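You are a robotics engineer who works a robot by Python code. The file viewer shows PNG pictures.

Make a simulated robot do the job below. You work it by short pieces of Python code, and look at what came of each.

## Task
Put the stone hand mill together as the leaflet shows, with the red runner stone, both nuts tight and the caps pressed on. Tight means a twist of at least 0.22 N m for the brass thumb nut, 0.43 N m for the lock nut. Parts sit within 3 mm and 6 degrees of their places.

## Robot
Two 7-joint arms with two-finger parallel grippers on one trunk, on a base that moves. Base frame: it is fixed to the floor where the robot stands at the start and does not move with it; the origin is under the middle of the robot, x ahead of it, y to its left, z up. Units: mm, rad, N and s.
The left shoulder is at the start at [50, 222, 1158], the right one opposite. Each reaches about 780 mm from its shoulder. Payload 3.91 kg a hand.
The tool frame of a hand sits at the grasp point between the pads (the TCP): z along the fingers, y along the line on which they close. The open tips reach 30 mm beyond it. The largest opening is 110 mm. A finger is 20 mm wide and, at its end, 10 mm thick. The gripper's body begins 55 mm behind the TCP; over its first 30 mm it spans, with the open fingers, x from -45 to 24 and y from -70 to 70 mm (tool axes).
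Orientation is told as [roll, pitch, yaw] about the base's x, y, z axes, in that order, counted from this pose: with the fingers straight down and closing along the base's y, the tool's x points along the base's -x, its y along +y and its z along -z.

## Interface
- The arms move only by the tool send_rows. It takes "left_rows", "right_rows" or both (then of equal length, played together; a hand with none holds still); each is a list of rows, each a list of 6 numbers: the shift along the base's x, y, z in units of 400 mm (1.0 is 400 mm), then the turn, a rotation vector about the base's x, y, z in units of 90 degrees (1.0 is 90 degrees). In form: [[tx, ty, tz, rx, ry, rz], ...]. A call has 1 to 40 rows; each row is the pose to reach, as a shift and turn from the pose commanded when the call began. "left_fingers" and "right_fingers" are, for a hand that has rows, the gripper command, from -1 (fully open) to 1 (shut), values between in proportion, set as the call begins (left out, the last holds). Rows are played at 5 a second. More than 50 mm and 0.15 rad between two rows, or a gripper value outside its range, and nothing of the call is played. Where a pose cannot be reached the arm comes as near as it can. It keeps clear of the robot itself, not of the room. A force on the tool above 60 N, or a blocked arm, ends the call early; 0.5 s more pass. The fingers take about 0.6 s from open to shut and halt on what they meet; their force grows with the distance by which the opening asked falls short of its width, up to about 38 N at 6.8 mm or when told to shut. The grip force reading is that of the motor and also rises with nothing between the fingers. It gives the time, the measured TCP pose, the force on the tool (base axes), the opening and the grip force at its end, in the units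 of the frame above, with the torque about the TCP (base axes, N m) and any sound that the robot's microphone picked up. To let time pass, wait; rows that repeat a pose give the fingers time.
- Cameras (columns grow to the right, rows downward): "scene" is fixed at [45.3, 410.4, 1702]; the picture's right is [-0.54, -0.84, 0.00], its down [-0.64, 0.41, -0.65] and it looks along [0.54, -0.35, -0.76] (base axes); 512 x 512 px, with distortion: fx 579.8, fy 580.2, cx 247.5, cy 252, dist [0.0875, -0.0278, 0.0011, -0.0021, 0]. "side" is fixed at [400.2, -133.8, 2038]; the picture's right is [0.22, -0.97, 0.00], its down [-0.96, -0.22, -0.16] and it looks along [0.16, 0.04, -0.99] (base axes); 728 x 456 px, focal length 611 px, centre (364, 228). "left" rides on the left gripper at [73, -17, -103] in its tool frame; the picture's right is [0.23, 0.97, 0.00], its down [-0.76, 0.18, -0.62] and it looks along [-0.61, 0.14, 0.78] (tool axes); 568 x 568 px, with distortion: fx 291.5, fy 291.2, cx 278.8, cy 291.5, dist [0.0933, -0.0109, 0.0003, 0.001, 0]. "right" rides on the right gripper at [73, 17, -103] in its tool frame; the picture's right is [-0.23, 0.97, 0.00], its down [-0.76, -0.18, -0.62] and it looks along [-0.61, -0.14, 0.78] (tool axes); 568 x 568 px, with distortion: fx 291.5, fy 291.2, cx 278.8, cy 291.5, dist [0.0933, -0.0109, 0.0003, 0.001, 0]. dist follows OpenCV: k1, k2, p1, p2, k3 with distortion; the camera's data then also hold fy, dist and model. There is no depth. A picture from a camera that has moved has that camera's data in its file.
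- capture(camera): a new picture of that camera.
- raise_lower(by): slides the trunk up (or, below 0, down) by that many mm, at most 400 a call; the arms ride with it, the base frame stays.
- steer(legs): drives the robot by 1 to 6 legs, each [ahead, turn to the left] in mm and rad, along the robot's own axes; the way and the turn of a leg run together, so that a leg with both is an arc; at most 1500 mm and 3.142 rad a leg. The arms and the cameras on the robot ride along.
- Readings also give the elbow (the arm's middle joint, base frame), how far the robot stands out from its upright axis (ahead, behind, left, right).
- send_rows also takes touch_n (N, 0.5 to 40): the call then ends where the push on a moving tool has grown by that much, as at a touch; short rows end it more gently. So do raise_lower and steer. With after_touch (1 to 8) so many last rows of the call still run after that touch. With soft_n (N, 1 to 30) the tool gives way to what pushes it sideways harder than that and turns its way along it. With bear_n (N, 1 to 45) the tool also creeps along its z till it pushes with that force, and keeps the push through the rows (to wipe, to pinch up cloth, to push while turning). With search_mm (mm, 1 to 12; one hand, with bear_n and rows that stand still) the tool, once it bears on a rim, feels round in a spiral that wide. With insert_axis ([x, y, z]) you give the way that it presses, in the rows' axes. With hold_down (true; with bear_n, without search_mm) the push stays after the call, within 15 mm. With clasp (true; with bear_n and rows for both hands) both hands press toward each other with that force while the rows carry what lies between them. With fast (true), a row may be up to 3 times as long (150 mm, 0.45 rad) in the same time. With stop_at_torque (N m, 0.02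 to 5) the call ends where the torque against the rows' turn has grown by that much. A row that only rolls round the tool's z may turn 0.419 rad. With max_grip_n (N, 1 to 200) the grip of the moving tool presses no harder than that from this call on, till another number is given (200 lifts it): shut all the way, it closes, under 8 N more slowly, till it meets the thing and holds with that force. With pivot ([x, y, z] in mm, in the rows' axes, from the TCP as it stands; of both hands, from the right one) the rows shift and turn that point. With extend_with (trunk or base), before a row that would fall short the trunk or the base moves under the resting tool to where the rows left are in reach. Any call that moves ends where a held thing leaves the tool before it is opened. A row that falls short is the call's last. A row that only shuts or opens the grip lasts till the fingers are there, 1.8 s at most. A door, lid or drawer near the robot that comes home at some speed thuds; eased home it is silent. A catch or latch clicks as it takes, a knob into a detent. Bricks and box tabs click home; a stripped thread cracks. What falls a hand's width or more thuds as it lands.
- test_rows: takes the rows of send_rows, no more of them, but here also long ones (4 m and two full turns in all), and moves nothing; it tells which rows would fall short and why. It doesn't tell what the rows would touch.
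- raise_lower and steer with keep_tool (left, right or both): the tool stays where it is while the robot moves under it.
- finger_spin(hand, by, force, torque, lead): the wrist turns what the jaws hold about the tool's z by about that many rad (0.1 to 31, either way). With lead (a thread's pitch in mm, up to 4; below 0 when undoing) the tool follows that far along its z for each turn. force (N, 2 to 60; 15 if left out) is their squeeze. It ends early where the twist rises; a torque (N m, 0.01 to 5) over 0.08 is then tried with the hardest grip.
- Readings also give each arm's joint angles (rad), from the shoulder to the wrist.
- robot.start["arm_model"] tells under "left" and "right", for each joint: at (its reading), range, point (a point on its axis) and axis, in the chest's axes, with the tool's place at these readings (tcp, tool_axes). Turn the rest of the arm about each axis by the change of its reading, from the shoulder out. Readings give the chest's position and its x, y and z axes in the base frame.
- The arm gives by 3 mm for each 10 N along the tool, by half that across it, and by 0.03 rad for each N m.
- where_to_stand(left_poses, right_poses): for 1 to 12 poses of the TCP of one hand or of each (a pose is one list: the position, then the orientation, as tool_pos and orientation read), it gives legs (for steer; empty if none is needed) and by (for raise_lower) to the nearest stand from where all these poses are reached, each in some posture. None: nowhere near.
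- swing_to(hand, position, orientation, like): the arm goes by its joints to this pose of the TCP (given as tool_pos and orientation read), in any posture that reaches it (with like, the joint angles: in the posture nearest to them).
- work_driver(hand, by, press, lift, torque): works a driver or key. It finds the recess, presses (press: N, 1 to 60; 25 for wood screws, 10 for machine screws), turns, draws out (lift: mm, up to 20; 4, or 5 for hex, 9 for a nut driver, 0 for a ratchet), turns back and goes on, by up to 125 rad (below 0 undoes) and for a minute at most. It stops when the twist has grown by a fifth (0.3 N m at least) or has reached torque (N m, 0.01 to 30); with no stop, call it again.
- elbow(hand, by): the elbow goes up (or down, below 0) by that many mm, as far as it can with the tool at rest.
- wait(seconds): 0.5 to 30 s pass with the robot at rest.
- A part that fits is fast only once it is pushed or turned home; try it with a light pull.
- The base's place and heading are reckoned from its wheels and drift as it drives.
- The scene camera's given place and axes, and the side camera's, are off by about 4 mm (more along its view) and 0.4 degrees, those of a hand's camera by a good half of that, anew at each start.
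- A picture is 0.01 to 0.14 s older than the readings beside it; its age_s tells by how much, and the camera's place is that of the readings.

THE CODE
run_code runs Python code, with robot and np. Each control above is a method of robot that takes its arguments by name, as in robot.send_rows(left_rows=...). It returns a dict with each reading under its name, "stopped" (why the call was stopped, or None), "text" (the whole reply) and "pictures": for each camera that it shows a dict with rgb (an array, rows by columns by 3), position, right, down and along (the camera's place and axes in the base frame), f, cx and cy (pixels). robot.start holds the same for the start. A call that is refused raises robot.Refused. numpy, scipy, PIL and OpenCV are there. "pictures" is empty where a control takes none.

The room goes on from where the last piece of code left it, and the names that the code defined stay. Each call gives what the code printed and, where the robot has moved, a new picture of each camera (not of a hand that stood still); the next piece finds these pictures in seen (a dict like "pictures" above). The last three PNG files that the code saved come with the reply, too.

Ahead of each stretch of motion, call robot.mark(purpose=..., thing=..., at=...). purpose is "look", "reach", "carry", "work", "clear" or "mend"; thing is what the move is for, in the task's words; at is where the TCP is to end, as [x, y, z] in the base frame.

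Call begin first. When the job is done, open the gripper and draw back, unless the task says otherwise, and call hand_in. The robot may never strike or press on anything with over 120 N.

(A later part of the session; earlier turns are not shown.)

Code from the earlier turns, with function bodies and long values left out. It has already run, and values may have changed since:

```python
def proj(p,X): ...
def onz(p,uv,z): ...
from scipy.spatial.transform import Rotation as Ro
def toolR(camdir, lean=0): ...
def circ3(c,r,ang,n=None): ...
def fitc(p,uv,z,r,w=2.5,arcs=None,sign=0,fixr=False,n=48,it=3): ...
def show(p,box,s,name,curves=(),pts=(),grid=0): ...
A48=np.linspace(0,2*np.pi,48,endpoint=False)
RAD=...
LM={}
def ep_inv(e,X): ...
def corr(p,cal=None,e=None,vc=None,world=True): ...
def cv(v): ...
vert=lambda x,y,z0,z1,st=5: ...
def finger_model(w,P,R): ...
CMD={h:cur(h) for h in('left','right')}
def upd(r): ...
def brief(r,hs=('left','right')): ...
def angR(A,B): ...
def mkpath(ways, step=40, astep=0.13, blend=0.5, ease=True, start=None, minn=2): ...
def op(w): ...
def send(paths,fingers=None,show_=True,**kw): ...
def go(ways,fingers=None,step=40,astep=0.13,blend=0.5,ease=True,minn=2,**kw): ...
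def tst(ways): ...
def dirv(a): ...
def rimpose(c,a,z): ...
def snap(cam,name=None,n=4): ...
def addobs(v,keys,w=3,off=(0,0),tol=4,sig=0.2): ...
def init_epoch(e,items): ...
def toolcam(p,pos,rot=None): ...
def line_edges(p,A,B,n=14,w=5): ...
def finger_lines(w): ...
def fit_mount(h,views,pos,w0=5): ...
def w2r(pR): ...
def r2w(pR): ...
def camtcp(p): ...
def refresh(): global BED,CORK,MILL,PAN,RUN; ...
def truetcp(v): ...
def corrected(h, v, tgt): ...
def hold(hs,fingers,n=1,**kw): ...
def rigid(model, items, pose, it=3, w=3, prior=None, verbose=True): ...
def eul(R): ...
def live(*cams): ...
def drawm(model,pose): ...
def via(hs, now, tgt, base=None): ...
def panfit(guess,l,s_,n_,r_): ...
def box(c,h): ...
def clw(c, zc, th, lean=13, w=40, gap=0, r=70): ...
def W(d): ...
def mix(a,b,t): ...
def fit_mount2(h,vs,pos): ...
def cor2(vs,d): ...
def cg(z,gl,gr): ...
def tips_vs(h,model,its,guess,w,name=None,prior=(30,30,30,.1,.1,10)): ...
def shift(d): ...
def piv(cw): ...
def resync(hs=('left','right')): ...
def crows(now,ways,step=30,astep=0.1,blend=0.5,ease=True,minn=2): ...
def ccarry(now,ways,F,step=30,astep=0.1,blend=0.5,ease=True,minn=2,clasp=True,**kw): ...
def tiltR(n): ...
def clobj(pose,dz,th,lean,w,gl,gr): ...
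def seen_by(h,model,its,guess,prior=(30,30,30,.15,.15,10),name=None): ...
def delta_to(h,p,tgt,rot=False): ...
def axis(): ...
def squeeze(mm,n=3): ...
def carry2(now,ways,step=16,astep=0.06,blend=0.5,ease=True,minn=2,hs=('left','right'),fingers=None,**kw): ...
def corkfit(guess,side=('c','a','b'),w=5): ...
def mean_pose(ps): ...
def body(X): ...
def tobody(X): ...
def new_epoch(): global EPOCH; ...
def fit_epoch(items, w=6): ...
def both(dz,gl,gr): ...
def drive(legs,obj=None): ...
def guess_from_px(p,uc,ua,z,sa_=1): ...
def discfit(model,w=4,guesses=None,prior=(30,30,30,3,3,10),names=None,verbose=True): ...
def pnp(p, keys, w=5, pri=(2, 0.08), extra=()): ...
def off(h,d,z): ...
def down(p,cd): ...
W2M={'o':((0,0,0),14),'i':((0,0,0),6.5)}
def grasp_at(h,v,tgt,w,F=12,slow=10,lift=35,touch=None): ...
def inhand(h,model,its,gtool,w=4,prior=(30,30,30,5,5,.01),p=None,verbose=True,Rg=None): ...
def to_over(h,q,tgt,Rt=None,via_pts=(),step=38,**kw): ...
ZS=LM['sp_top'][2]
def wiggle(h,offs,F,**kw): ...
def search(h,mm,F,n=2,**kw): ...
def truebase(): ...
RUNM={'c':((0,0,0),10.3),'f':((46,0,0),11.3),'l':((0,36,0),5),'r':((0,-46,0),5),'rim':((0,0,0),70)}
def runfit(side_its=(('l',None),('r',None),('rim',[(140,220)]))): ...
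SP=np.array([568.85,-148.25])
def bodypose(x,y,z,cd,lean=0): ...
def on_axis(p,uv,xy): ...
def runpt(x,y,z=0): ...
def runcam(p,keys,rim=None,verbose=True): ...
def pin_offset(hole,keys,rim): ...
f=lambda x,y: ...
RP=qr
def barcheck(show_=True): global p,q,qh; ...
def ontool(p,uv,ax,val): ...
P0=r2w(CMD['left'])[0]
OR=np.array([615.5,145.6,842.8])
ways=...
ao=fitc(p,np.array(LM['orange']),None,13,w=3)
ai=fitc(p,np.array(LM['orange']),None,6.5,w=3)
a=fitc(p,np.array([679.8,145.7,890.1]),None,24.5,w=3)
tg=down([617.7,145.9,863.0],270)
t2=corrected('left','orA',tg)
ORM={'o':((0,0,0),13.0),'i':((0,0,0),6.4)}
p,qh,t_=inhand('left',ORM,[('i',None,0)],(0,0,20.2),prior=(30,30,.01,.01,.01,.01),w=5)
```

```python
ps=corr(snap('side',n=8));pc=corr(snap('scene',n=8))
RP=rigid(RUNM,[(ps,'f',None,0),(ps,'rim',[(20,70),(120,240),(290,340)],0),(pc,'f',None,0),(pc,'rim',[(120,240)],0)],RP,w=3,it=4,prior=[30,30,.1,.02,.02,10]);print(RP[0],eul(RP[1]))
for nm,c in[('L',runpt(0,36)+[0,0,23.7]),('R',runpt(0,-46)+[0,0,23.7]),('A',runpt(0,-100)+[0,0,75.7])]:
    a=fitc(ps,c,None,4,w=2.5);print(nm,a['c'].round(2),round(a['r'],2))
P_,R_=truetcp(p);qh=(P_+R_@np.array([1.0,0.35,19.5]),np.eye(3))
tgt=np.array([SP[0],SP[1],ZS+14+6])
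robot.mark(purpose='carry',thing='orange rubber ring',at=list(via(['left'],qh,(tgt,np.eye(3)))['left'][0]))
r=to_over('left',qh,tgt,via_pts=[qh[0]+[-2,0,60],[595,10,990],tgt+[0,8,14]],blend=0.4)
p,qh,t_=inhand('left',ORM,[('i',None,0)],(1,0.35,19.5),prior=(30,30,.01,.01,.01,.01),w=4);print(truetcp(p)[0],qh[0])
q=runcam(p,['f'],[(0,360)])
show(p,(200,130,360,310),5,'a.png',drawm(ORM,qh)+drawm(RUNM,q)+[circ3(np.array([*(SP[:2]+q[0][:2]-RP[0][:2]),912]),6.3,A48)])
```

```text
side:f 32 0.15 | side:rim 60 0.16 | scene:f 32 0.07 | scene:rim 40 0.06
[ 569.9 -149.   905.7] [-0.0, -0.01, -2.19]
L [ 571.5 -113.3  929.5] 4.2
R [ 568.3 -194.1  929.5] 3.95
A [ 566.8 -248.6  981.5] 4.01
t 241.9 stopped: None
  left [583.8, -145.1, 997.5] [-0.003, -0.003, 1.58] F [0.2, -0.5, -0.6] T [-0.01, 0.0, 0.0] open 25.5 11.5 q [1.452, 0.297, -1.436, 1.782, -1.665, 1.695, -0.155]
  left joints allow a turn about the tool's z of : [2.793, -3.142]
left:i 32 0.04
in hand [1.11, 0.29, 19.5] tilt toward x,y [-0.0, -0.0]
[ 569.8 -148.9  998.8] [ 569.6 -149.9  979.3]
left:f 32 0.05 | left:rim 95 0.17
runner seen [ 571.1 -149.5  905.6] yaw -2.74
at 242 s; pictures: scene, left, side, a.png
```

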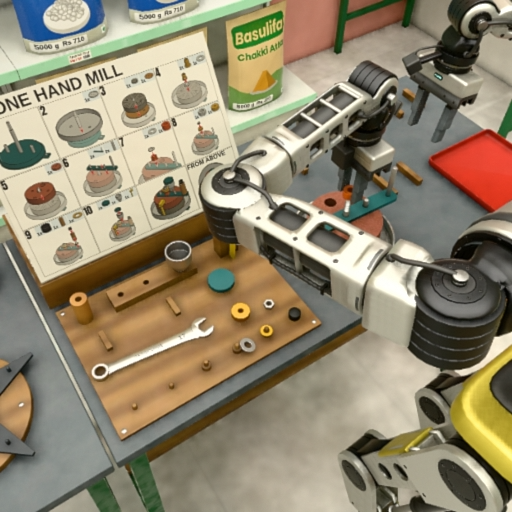

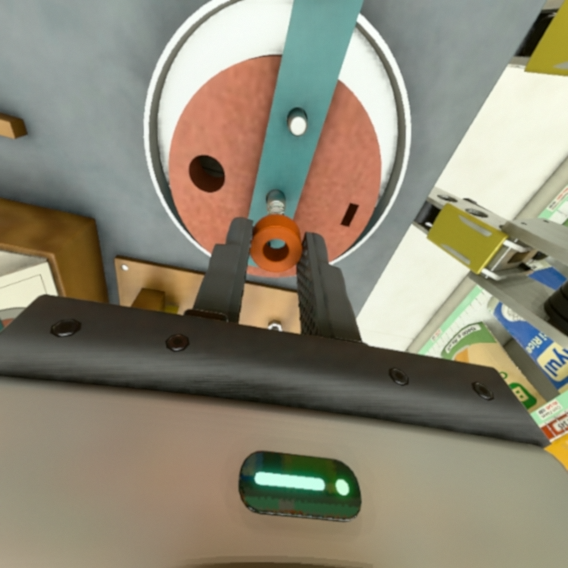

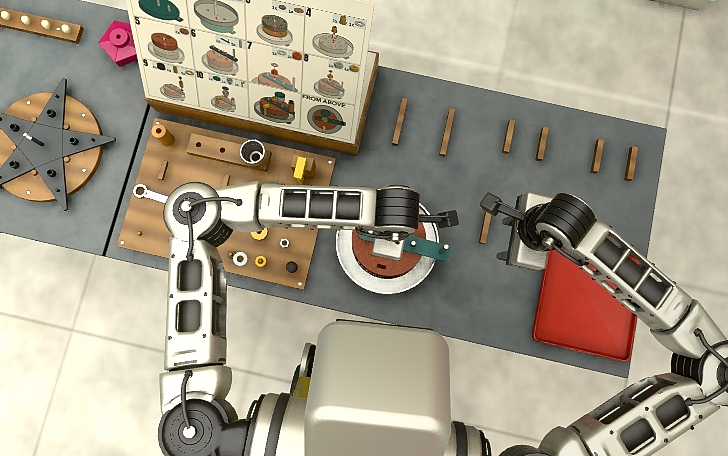

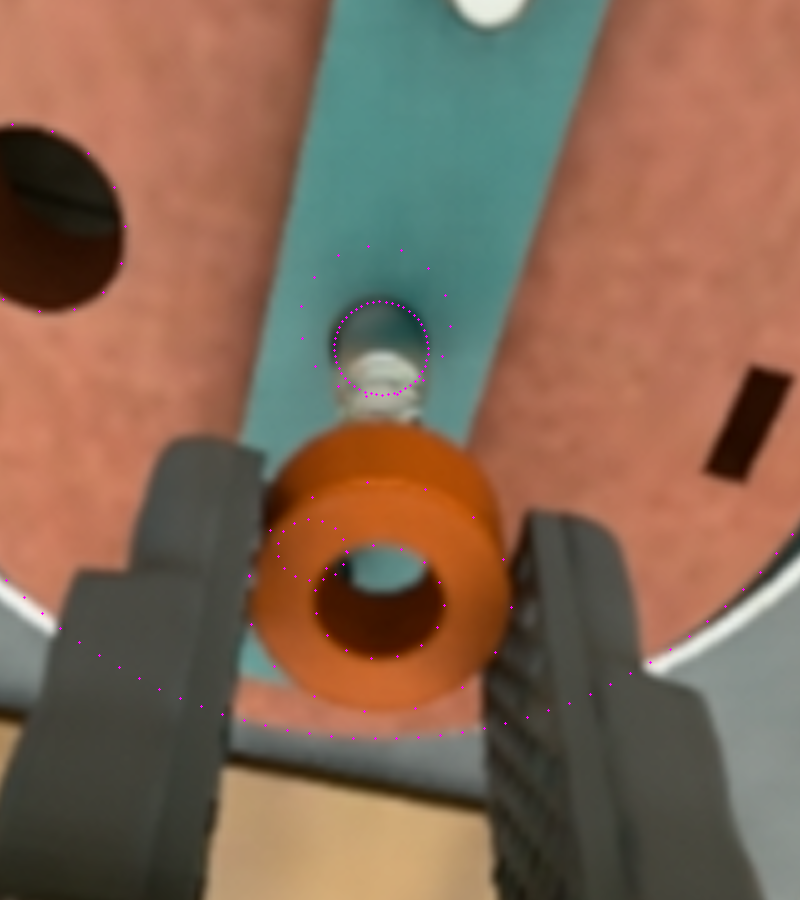

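```python
z0=r['left_tool_pos'][2]
r=go([shift({'left':(0.8,1.1,-3)}),shift({'left':(0.9,1.1,-57)})],step=5,ease=False,touch_n=3)
print(z0-r['left_tool_pos'][2])
p=corr(snap('left',n=6));P_,R_=truetcp(p);print(P_,P_+R_@t_)
q=runcam(p,['f'],[(0,360)])
show(p,(200,130,360,310),5,'a.png',drawm(ORM,(P_+R_@t_,np.eye(3)))+[circ3(np.array([*(SP[:2]+q[0][:2]-RP[0][:2]),z]),r_,A48) for z,r_ in[(912,6.3),(ZS,4.1)]])
```

```text
t 244.2 stopped: stopped in row 9 (left hand): the force on the tool changed by as much as was asked; the commanded pose now lies on the row's line, as far along as the tool got
  left [586.7, -146.0, 961.4] [-0.003, -0.003, 1.58] F [0.0, 0.5, -0.2] T [0.06, 0.04, -0.03] open 25.5 11.7 q [1.393, 0.297, -1.489, 1.763, -1.735, 1.635, -0.173]
  left joints allow a turn about the tool's z of : [2.793, -3.316]
  stopped in row 9 (left hand) : the force on the tool changed by as much as was asked; the commanded pose now lies on the row's line, as far along as the tool got
36.10000000000002
[ 571.  -150.2  961.3] [ 570.8 -151.3  941.8]
left:f 32 0.07 | left:rim 88 0.23
runner seen [ 570.  -150.4  904.5] yaw -2.63
at 244 s; pictures: scene, left, side, a.png
```

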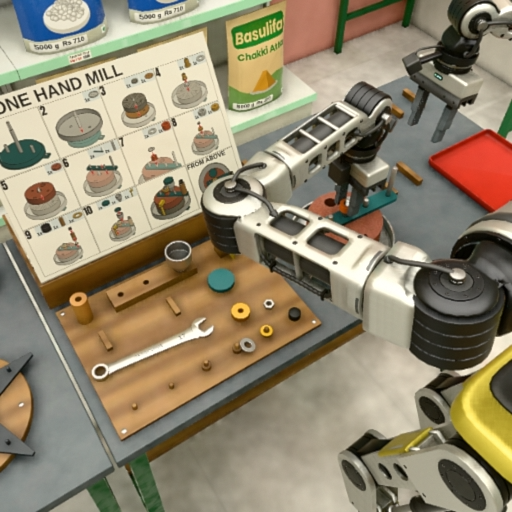

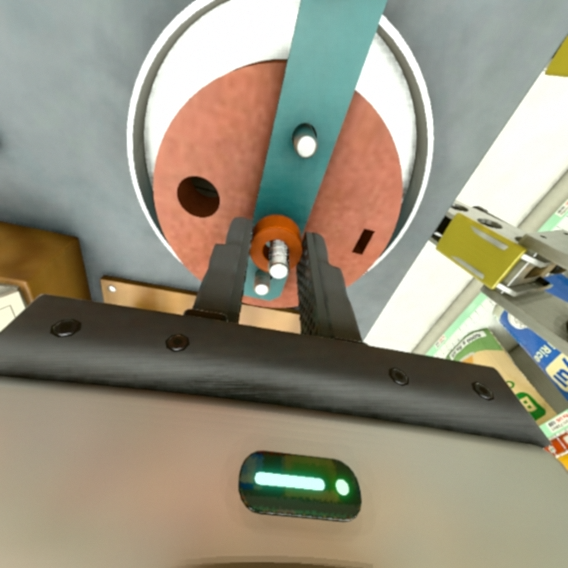

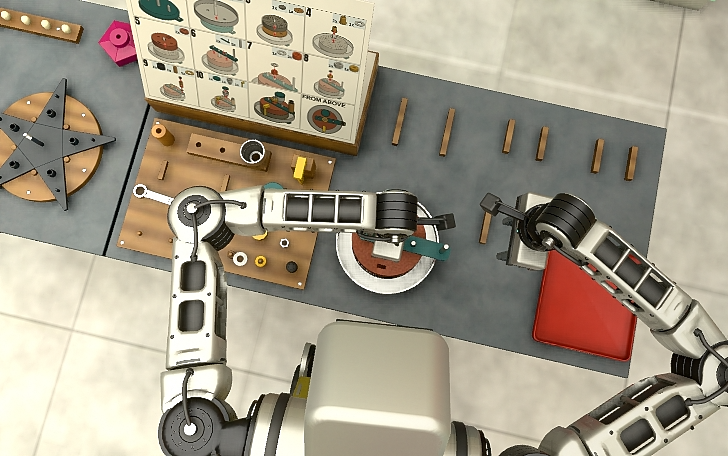

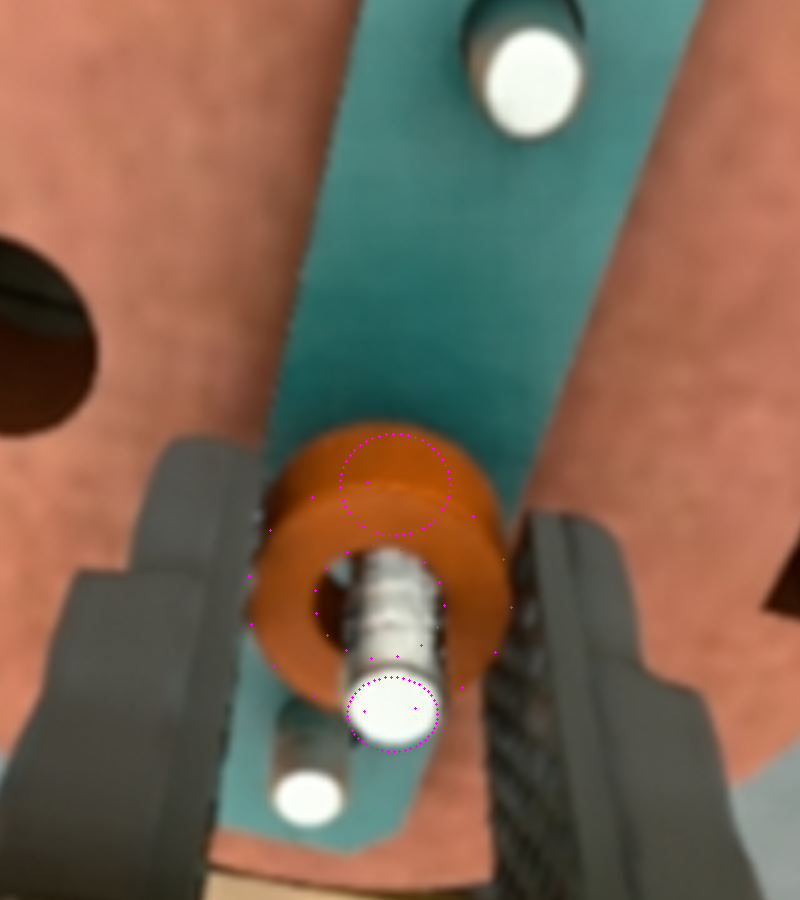

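```python
def sp_top(p,z=None,w=4):
    a=fitc(p,np.array([SP[0],SP[1]-0.5,z or ZS]),None,4.1,w=w);return a
a=sp_top(p,ZS-0.7);ri=fitc(p,P_+R_@t_,None,13,w=3,arcs=[(200,340)],fixr=True);print(a['c'],a['r'],ri['c'])
d=a['c']-(P_+R_@t_);print(d)
z0=r['left_tool_pos'][2]
r=go([shift({'left':(d[0],d[1]*0.7,0.4)}),shift({'left':(d[0],d[1]*0.7,-1)}),shift({'left':(d[0],d[1]*0.7,-20)})],step=3,blend=0.1,ease=False,touch_n=4)
print(z0-r['left_tool_pos'][2])
p=corr(snap('left',n=6));P_,R_=truetcp(p);print(P_,P_+R_@t_)
show(p,(200,130,360,310),5,'a.png',drawm(ORM,(P_+R_@t_,np.eye(3))))
```

```text
[ 568.9 -150.   957.2] 4.069107762018491 [ 570.7 -151.2  941.8]
[-1.9  1.4 15.4]
t 245.9 stopped: stopped in row 6 (left hand): the force on the tool changed by as much as was asked; the commanded pose now lies on the row's line, as far along as the tool got
  left [586.2, -142.7, 952.6] [-0.001, 0.001, 1.58] F [-0.9, -3.7, -1.8] T [-0.07, 0.03, -0.02] open 25.5 11.0 q [1.377, 0.304, -1.499, 1.768, -1.751, 1.62, -0.176]
  left joints allow a turn about the tool's z of : [2.793, -3.316]
  stopped in row 6 (left hand) : the force on the tool changed by as much as was asked; the commanded pose now lies on the row's line, as far along as the tool got
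8.799999999999955
[ 569.4 -147.8  953.7] [ 569.1 -148.9  934.2]
at 246 s; pictures: scene, left, side, a.png
```

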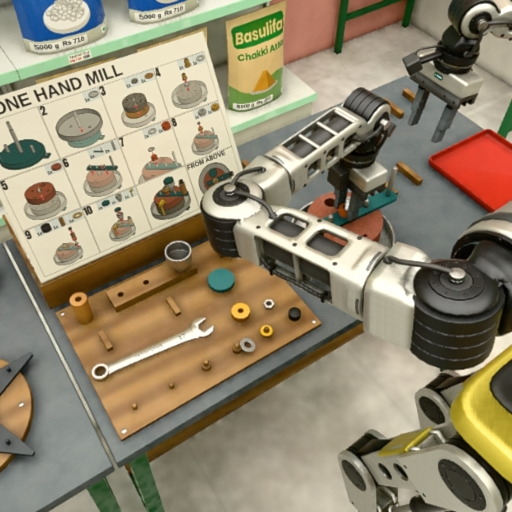

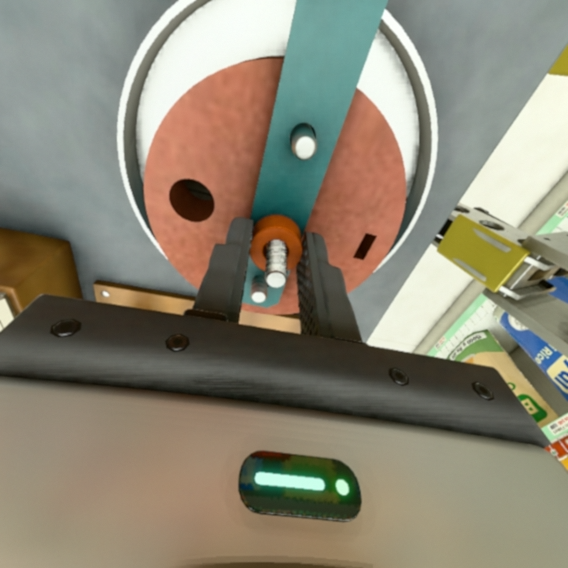

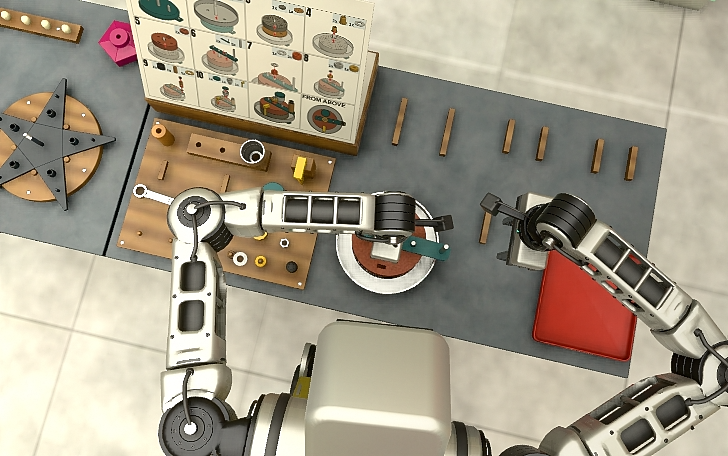

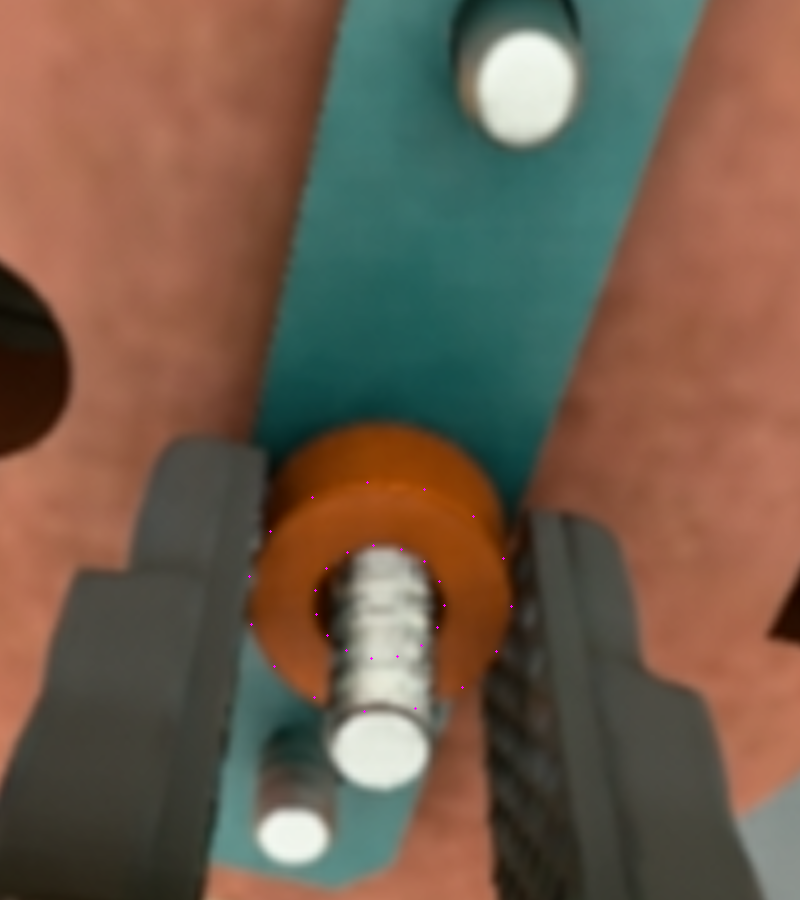

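```python
z0=r['left_tool_pos'][2]
r=go([shift({'left':(-0.3,-1.2,-2)}),shift({'left':(-0.3,-1.2,-13)})],step=3,blend=0.1,ease=False,touch_n=7)
print(z0-r['left_tool_pos'][2])
p=corr(snap('left',n=6));P_,R_=truetcp(p);print(P_,P_+R_@t_);q=runcam(p,['f'],[(0,360)])
show(p,(200,130,360,310),5,'a.png',drawm(ORM,(P_+R_@t_,np.eye(3))))
```

```text
t 247.5 stopped: stopped in row 5 (left hand): the force on the tool changed by as much as was asked; the commanded pose now lies on the row's line, as far along as the tool got
  left [584.5, -144.8, 947.2] [-0.003, -0.003, 1.58] F [0.3, -0.2, -0.3] T [0.01, 0.03, -0.02] open 25.5 11.7 q [1.368, 0.302, -1.51, 1.765, -1.763, 1.611, -0.175]
  left joints allow a turn about the tool's z of : [2.793, -3.316]
  stopped in row 5 (left hand) : the force on the tool changed by as much as was asked; the commanded pose now lies on the row's line, as far along as the tool got
5.399999999999977
[ 570.3 -148.7  946.8] [ 570.1 -149.7  927.3]
left:f 32 0.06 | left:rim 94 0.16
runner seen [ 570.8 -149.9  905.2] yaw -2.48
at 247 s; pictures: scene, left, side, a.png
```

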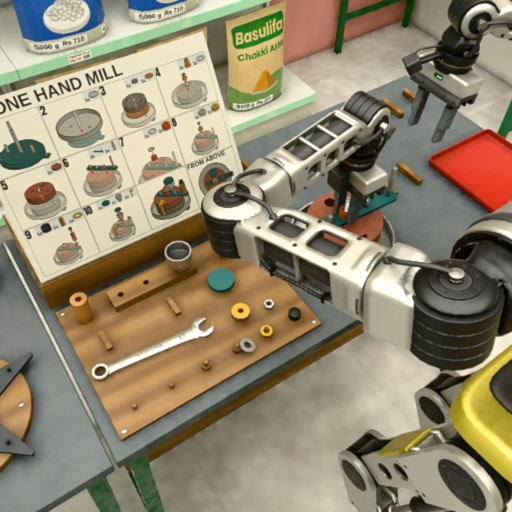

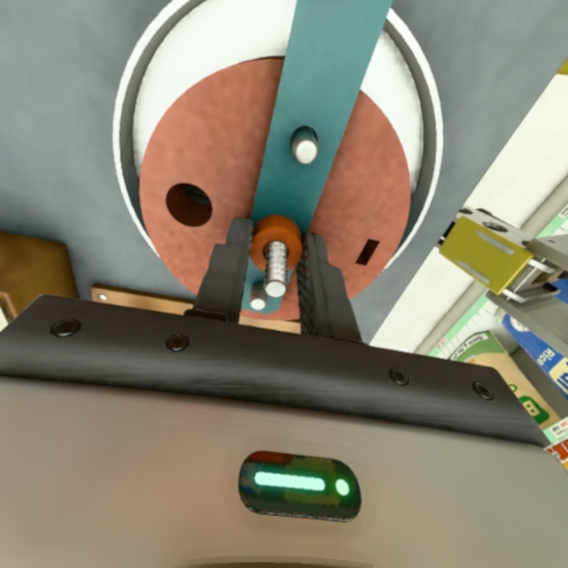

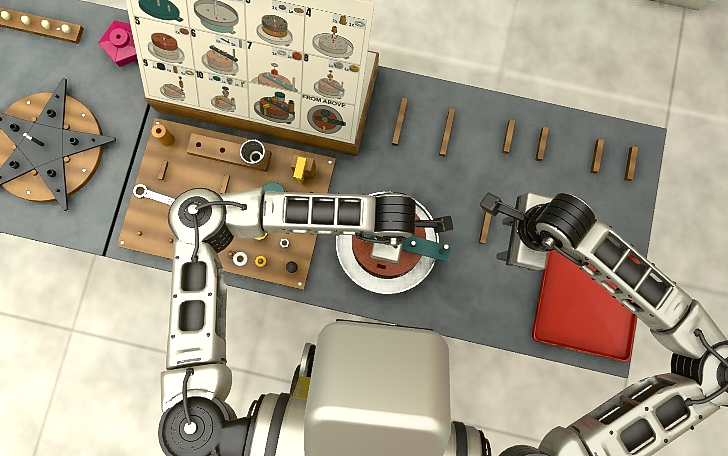

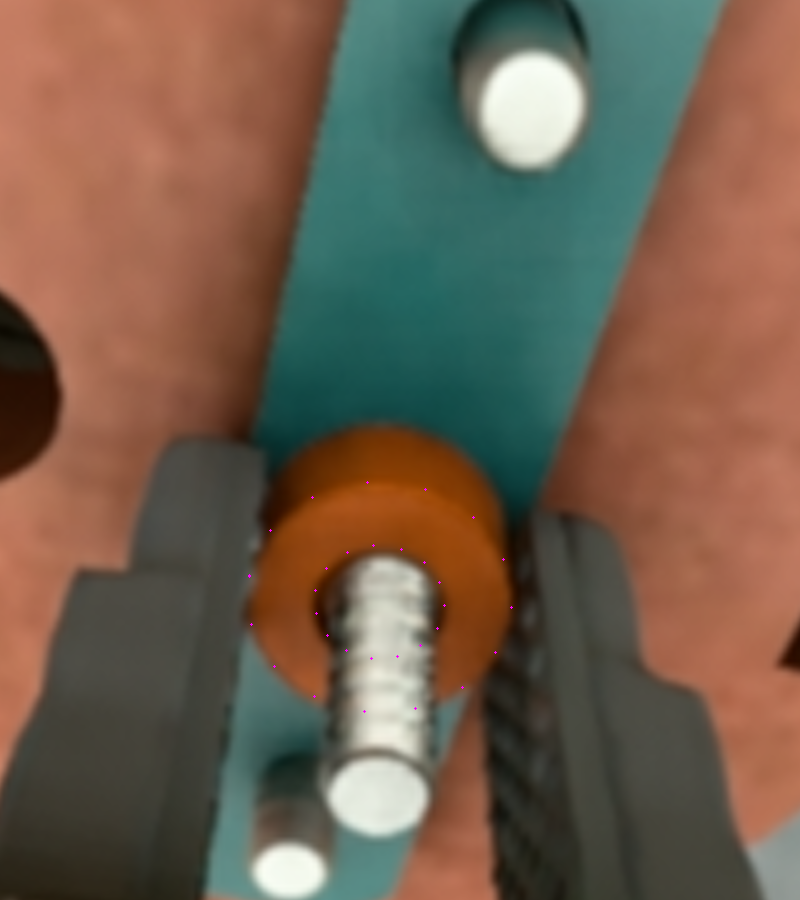

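```python
print(W2M)
n0=np.array([-0.088,-0.329,0.94]);n0/=np.linalg.norm(n0)
Rn=Ro.from_rotvec(np.cross([0,0,1],n0)/np.linalg.norm(np.cross([0,0,1],n0))*np.arccos(n0[2])).as_matrix()
ps=corr(snap('side',n=8));pc=corr(snap('scene',n=8));pA=cv('orA')
keys=list(W2M)
qw=rigid(W2M,[(pp,k,None,0) for pp in(ps,pc,pA) for k in keys],([475.3,127.6,835.1],Rn),w=2.5,it=4,prior=[30,30,30,30,30,.01]);print(qw[0],qw[1][:,2],np.degrees(np.arccos(qw[1][2,2])))
u=proj(pA,qw[0]);show(pA,(u[0]-45,u[1]-45,u[0]+45,u[1]+45),7,'a.png',drawm(W2M,qw))
n=qw[1][:,2];cd=np.degrees(np.arctan2(n[1],n[0]))%360;ln=-np.degrees(np.arccos(n[2]));print(cd,ln,toolR(cd,ln)[:,2])
Rg=toolR(cd,ln);Pg=qw[0]-Rg@np.array([4,0,25.5])
P0=r2w(CMD['left'])[0]
ways=[W({'left':down(P0+[0,0,58],270)}),W({'left':(np.array([510,10,985.]),toolR(262,-10))}),W({'left':(Pg-Rg[:,2]*70,Rg)}),W({'left':(Pg-Rg[:,2]*28,Rg)}),W({'left':(Pg,Rg)})]
print(Pg,tst(ways))
```

```text
{'o': ((0, 0, 0), 14), 'i': ((0, 0, 0), 6.5)}
side:o 32 0.09 | side:i 32 0.09 | scene:o 31 0.11 | scene:i 32 0.06 | left:o 32 0.05 | left:i 32 0.08
[475.3 127.8 834.9] [-0.1 -0.3  0.9] 20.27491382089556
255.071879675377 -20.27491382089556 [ 0.1  0.3 -0.9]
[474.  122.9 860.3] every row is in reach
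at 247 s; pictures: scene, side, a.png
```

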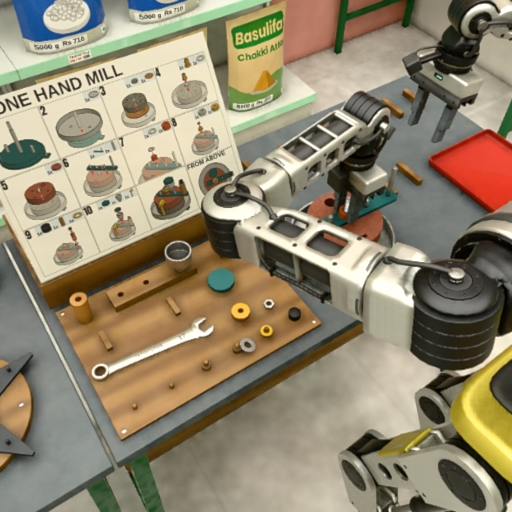

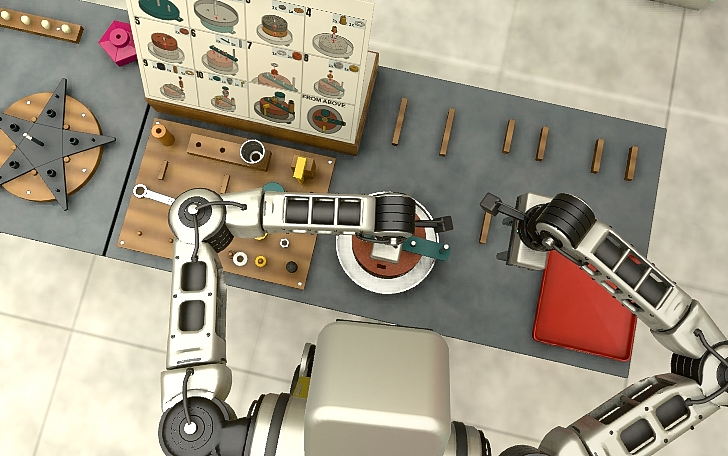

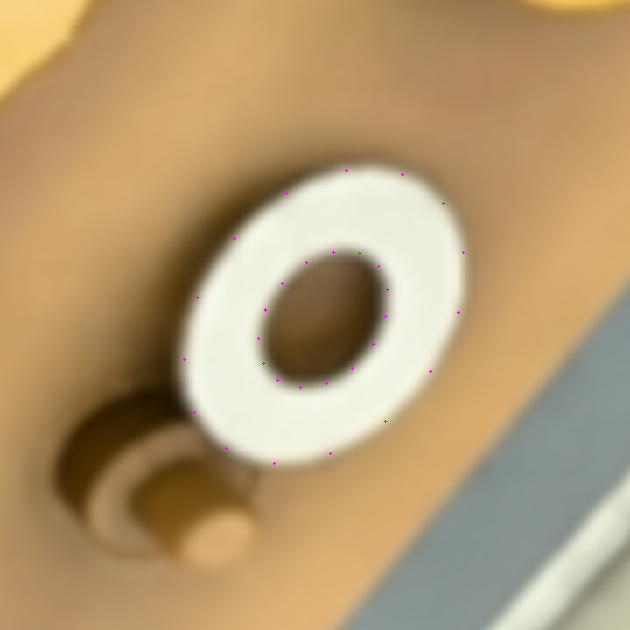

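```python
robot.mark(purpose='clear',thing='orange rubber ring',at=list(CMD['left'][0]+[0,0,58]))
hold(['left'],{'left':op(40)},show_=False)
robot.mark(purpose='reach',thing='second steel washer',at=list(ways[3]['left'][0]))
r=go(ways[:4],step=42,blend=0.35)
p=corr(snap('left','w2A',n=6));P_,R_=truetcp(p)
q2=rigid(W2M,[(p,k,None,0) for k in keys],qw,w=5,it=4,prior=[30,30,.3,.05,.05,.01]);print(q2[0],R_.T@(q2[0]-P_))
show(p,(200,130,360,310),5,'a.png',drawm(W2M,q2))
```

```text
t 250.6 stopped: None
  left [486.8, 118.9, 884.8] [0.001, -0.358, 1.315] F [0.1, -0.4, -0.1] T [0.02, -0.01, -0.02] open 40.1 0.1 q [1.241, 1.1, -1.738, 2.335, -2.203, 1.651, -0.581]
  left joints allow a turn about the tool's z of : [2.618, -3.84]
left:o 32 0.11 | left:i 32 0.05
[474.6 128.5 834.9] [ 5.6 -1.2 53.6]
at 251 s; pictures: scene, left, side, a.png
```

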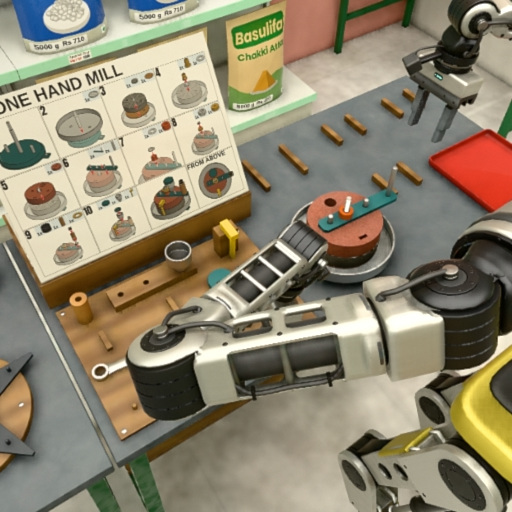

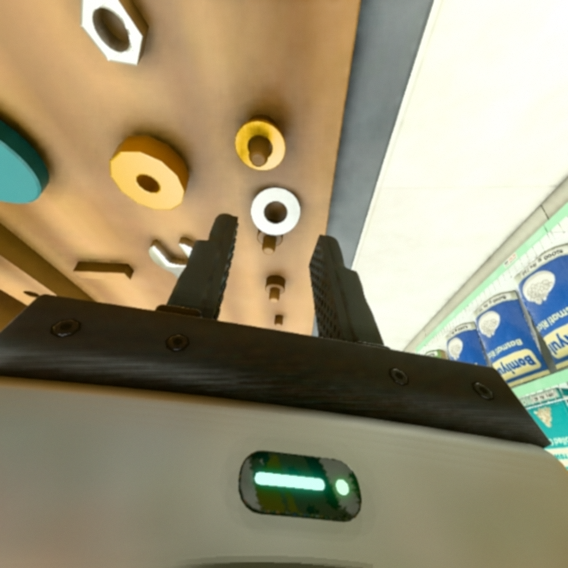

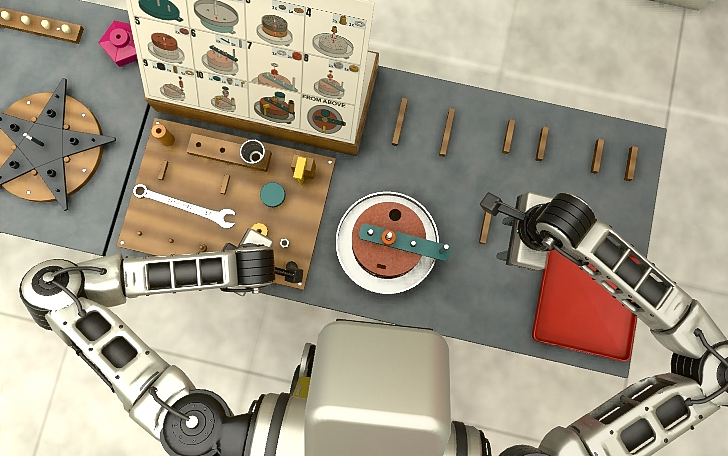

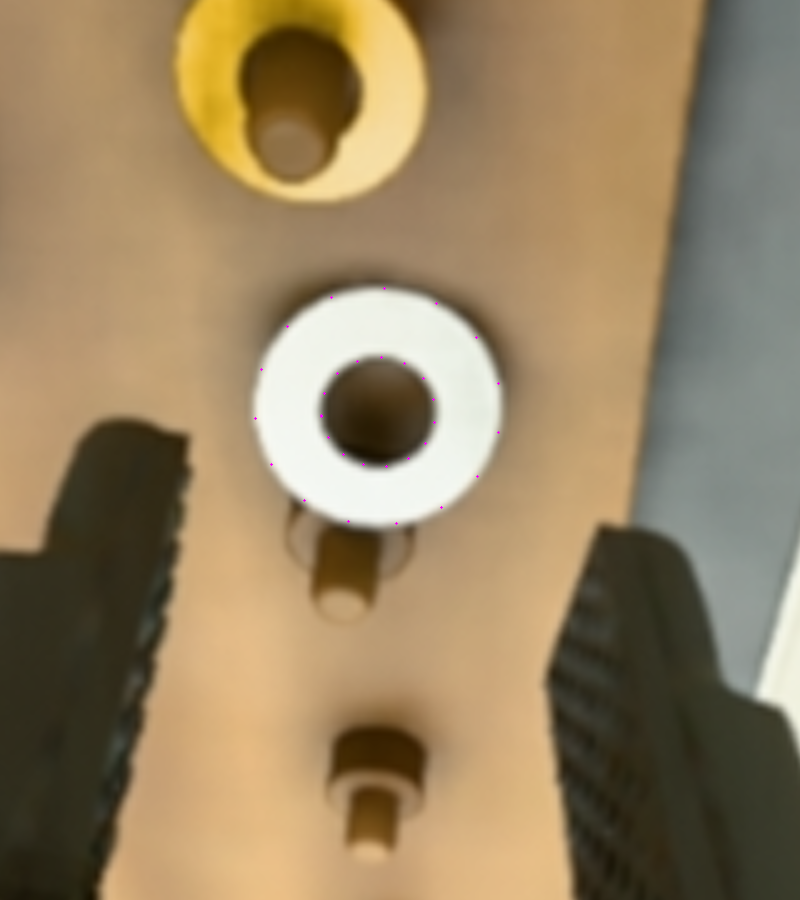

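```python
tg=(q2[0]-Rg@np.array([4,0,25.8]),Rg)
robot.mark(purpose='reach',thing='second steel washer',at=list(w2r(tg)[0]))
t2=corrected('left','w2A',tg)
r=go([{'left':t2}],{'left':op(36)},step=6,ease=False,touch_n=3)
p=corr(snap('left',n=6));P_,R_=truetcp(p)
q3=rigid(W2M,[(p,k,None,0) for k in keys],q2,w=5,it=4,prior=[30,30,30,.05,.05,.01]);print(q3[0],R_.T@(q3[0]-P_))
q3=rigid(W2M,[(p,k,None,0) for k in keys],q2,w=5,it=4,prior=[30,30,.1,.05,.05,.01]);print(q3[0],R_.T@(q3[0]-P_))
show(p,(200,130,360,310),5,'a.png',drawm(W2M,q3))
```

```text
t 252.6 stopped: stopped in row 5 (left hand): the force on the tool changed by as much as was asked; the commanded pose now lies on the row's line, as far along as the tool got
  left [491.2, 124.7, 859.7] [-0.002, -0.357, 1.317] F [-0.2, -0.1, 0.5] T [0.01, -0.02, 0.02] open 35.7 0.0 q [1.234, 1.087, -1.806, 2.278, -2.257, 1.576, -0.585]
  left joints allow a turn about the tool's z of : [2.618, -4.014]
  stopped in row 5 (left hand) : the force on the tool changed by as much as was asked; the commanded pose now lies on the row's line, as far along as the tool got
left:o 32 0.14 | left:i 32 0.07
[476.8 132.5 830.1] [-0.5  3.1 33.1]
left:o 32 0.14 | left:i 32 0.07
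[476.2 127.1 834.9] [ 2.9  2.3 26.6]
at 253 s; pictures: scene, left, side, a.png
```

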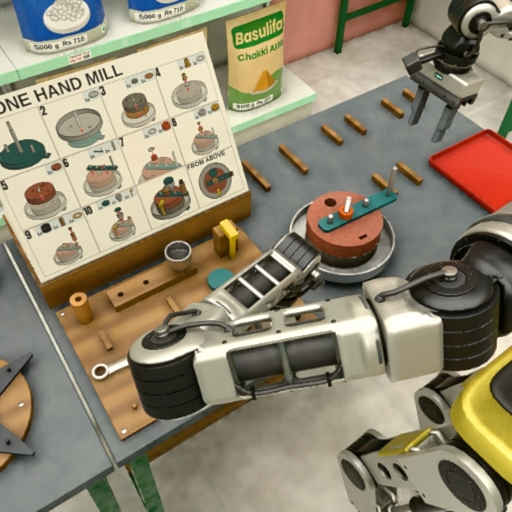

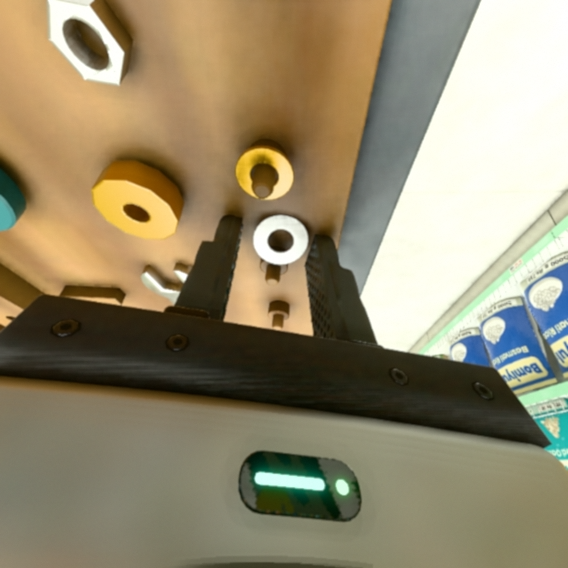

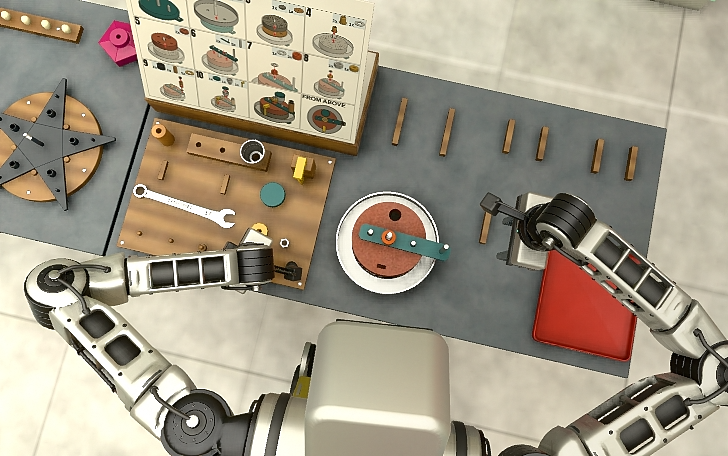

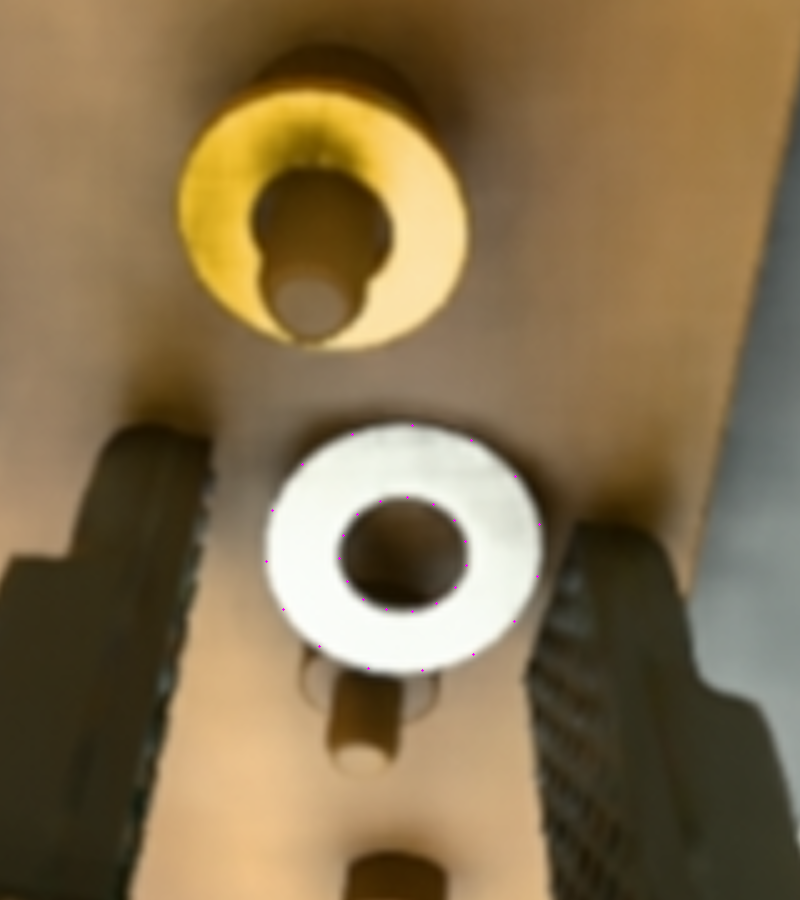

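```python
dv=R_@np.array([-1.5,1.6,0.2])
r=go([shift({'left':dv})],minn=1,show_=False)
r=hold(['left'],{'left':1.0},max_grip_n=14)
p=corr(snap('left',n=6));P_,R_=truetcp(p)
q3=rigid(W2M,[(p,k,None,0) for k in keys],(q2[0],q2[1]),w=5,it=4,prior=[30,30,.1,10,10,.01]);print(q3[0],R_.T@(q3[0]-P_),R_.T@q3[1][:,2])
show(p,(200,130,360,310),5,'a.png',drawm(W2M,q3))
```

```text
t 254.6 stopped: None
  left [490.9, 126.0, 860.0] [-0.004, -0.357, 1.317] F [-0.1, 0.2, -0.3] T [-0.05, 0.02, -0.01] open 26.6 11.5 q [1.236, 1.098, -1.806, 2.281, -2.255, 1.574, -0.588]
  left_mean force : [0.17, 0.02, 0.15]
  right_mean force : [0.16, -0.05, -0.09]
  left joints allow a turn about the tool's z of : [2.618, -4.014]
left:o 32 0.11 | left:i 32 0.05
[475.9 127.8 834.9] [ 4.5  0.5 27.8] [ 0.  0. -1.]
at 255 s; pictures: scene, left, side, a.png
```

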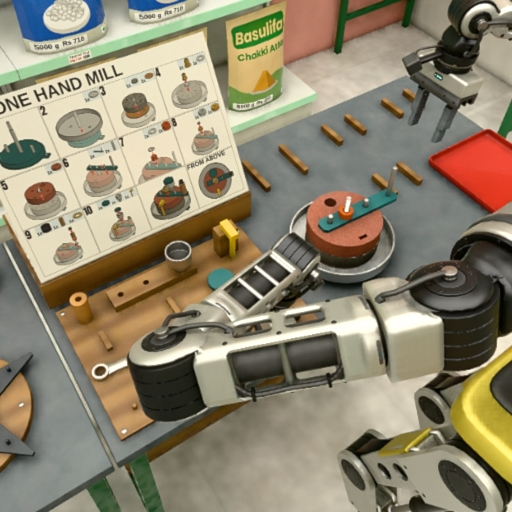

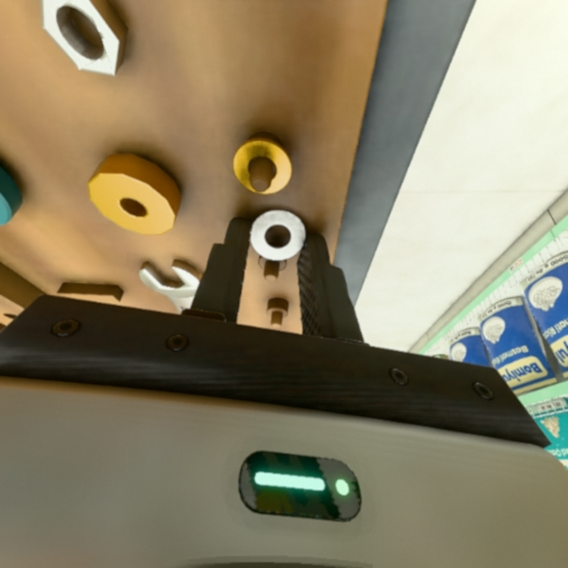

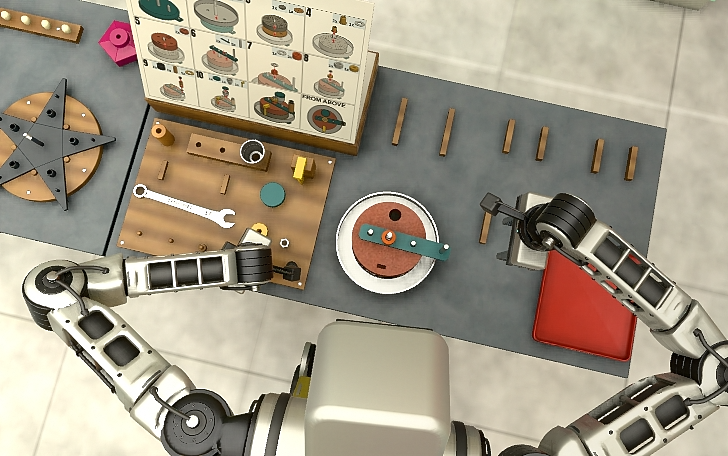

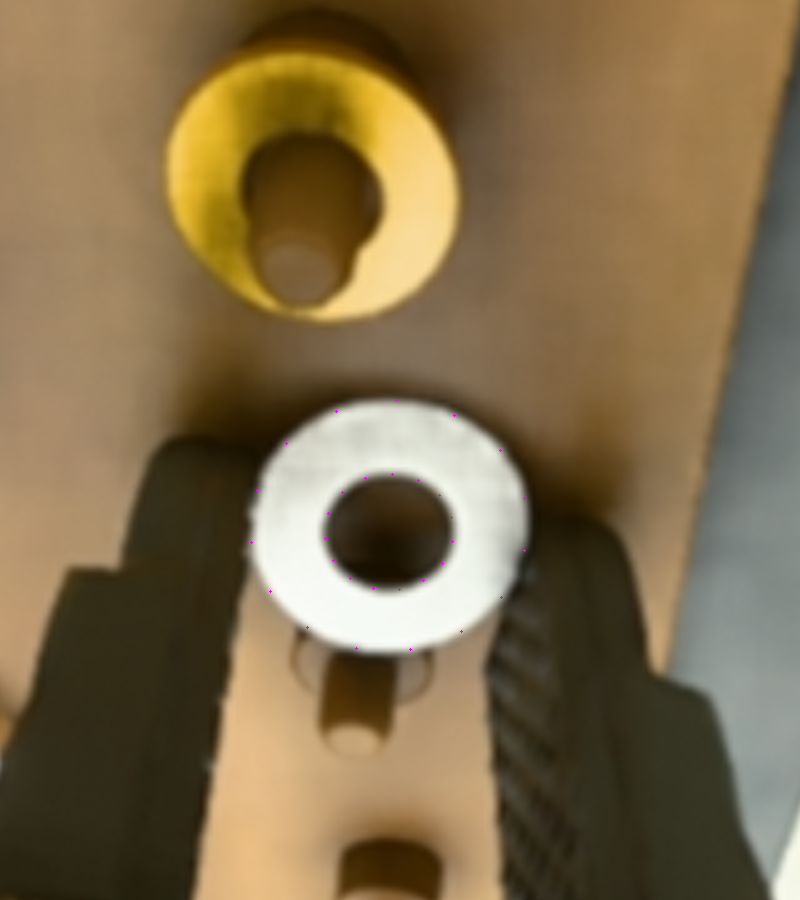

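```python
tw=np.array([4.9,0.4,27.0])
Rt=toolR(268);tgt=np.array([SP[0],SP[1],ZS+2.5+7]);Pt=tgt-Rt@tw
Pc,Rc_=r2w(CMD['left'])
ways=[W({'left':(Pc-Rc_[:,2]*30,Rc_)}),W({'left':(np.array([505,20,975.]),toolR(260,-10))}),W({'left':(Pt+[-3,22,14],Rt)}),W({'left':(Pt+[0,1.5,0],Rt)})]
robot.mark(purpose='carry',thing='second steel washer',at=list(ways[-1]['left'][0]))
r=go(ways,step=34,blend=0.4)
p=corr(snap('left',n=6));P_,R_=truetcp(p)
p,qh,t_=inhand('left',W2M,[('o',None,0),('i',None,0)],tw,prior=(30,30,.01,10,10,.01),w=4,p=p)
q=runcam(p,['f'],[(0,360)]);S=np.array([*(SP[:2]+q[0][:2]-RP[0][:2]),ZS+q[0][2]-RP[0][2]]);print(S,qh[0],S-qh[0])
show(p,(200,130,360,310),5,'a.png',drawm(W2M,qh)+[circ3(np.array([S[0],S[1],S[2]-ZS+927]),13,A48),circ3(S,4.1,A48)])
```

```text
t 257.6 stopped: None
  left [587.7, -139.8, 995.1] [-0.001, -0.004, 1.537] F [-0.4, -0.2, 0.2] T [-0.03, -0.06, 0.02] open 26.6 11.5 q [1.443, 0.309, -1.428, 1.78, -1.67, 1.7, -0.216]
  left joints allow a turn about the tool's z of : [2.793, -3.142]
left:o 32 0.14 | left:i 32 0.12
in hand [4.94, 0.45, 27.0] tilt toward x,y [-2.0, -1.9]
left:f 32 0.03 | left:rim 94 0.14
runner seen [ 570.8 -148.6  906.6] yaw -2.87
[ 569.8 -147.9  958.8] [ 571.7 -147.8  969.1] [ -1.9  -0.1 -10.4]
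at 258 s; pictures: scene, left, side, a.png
```

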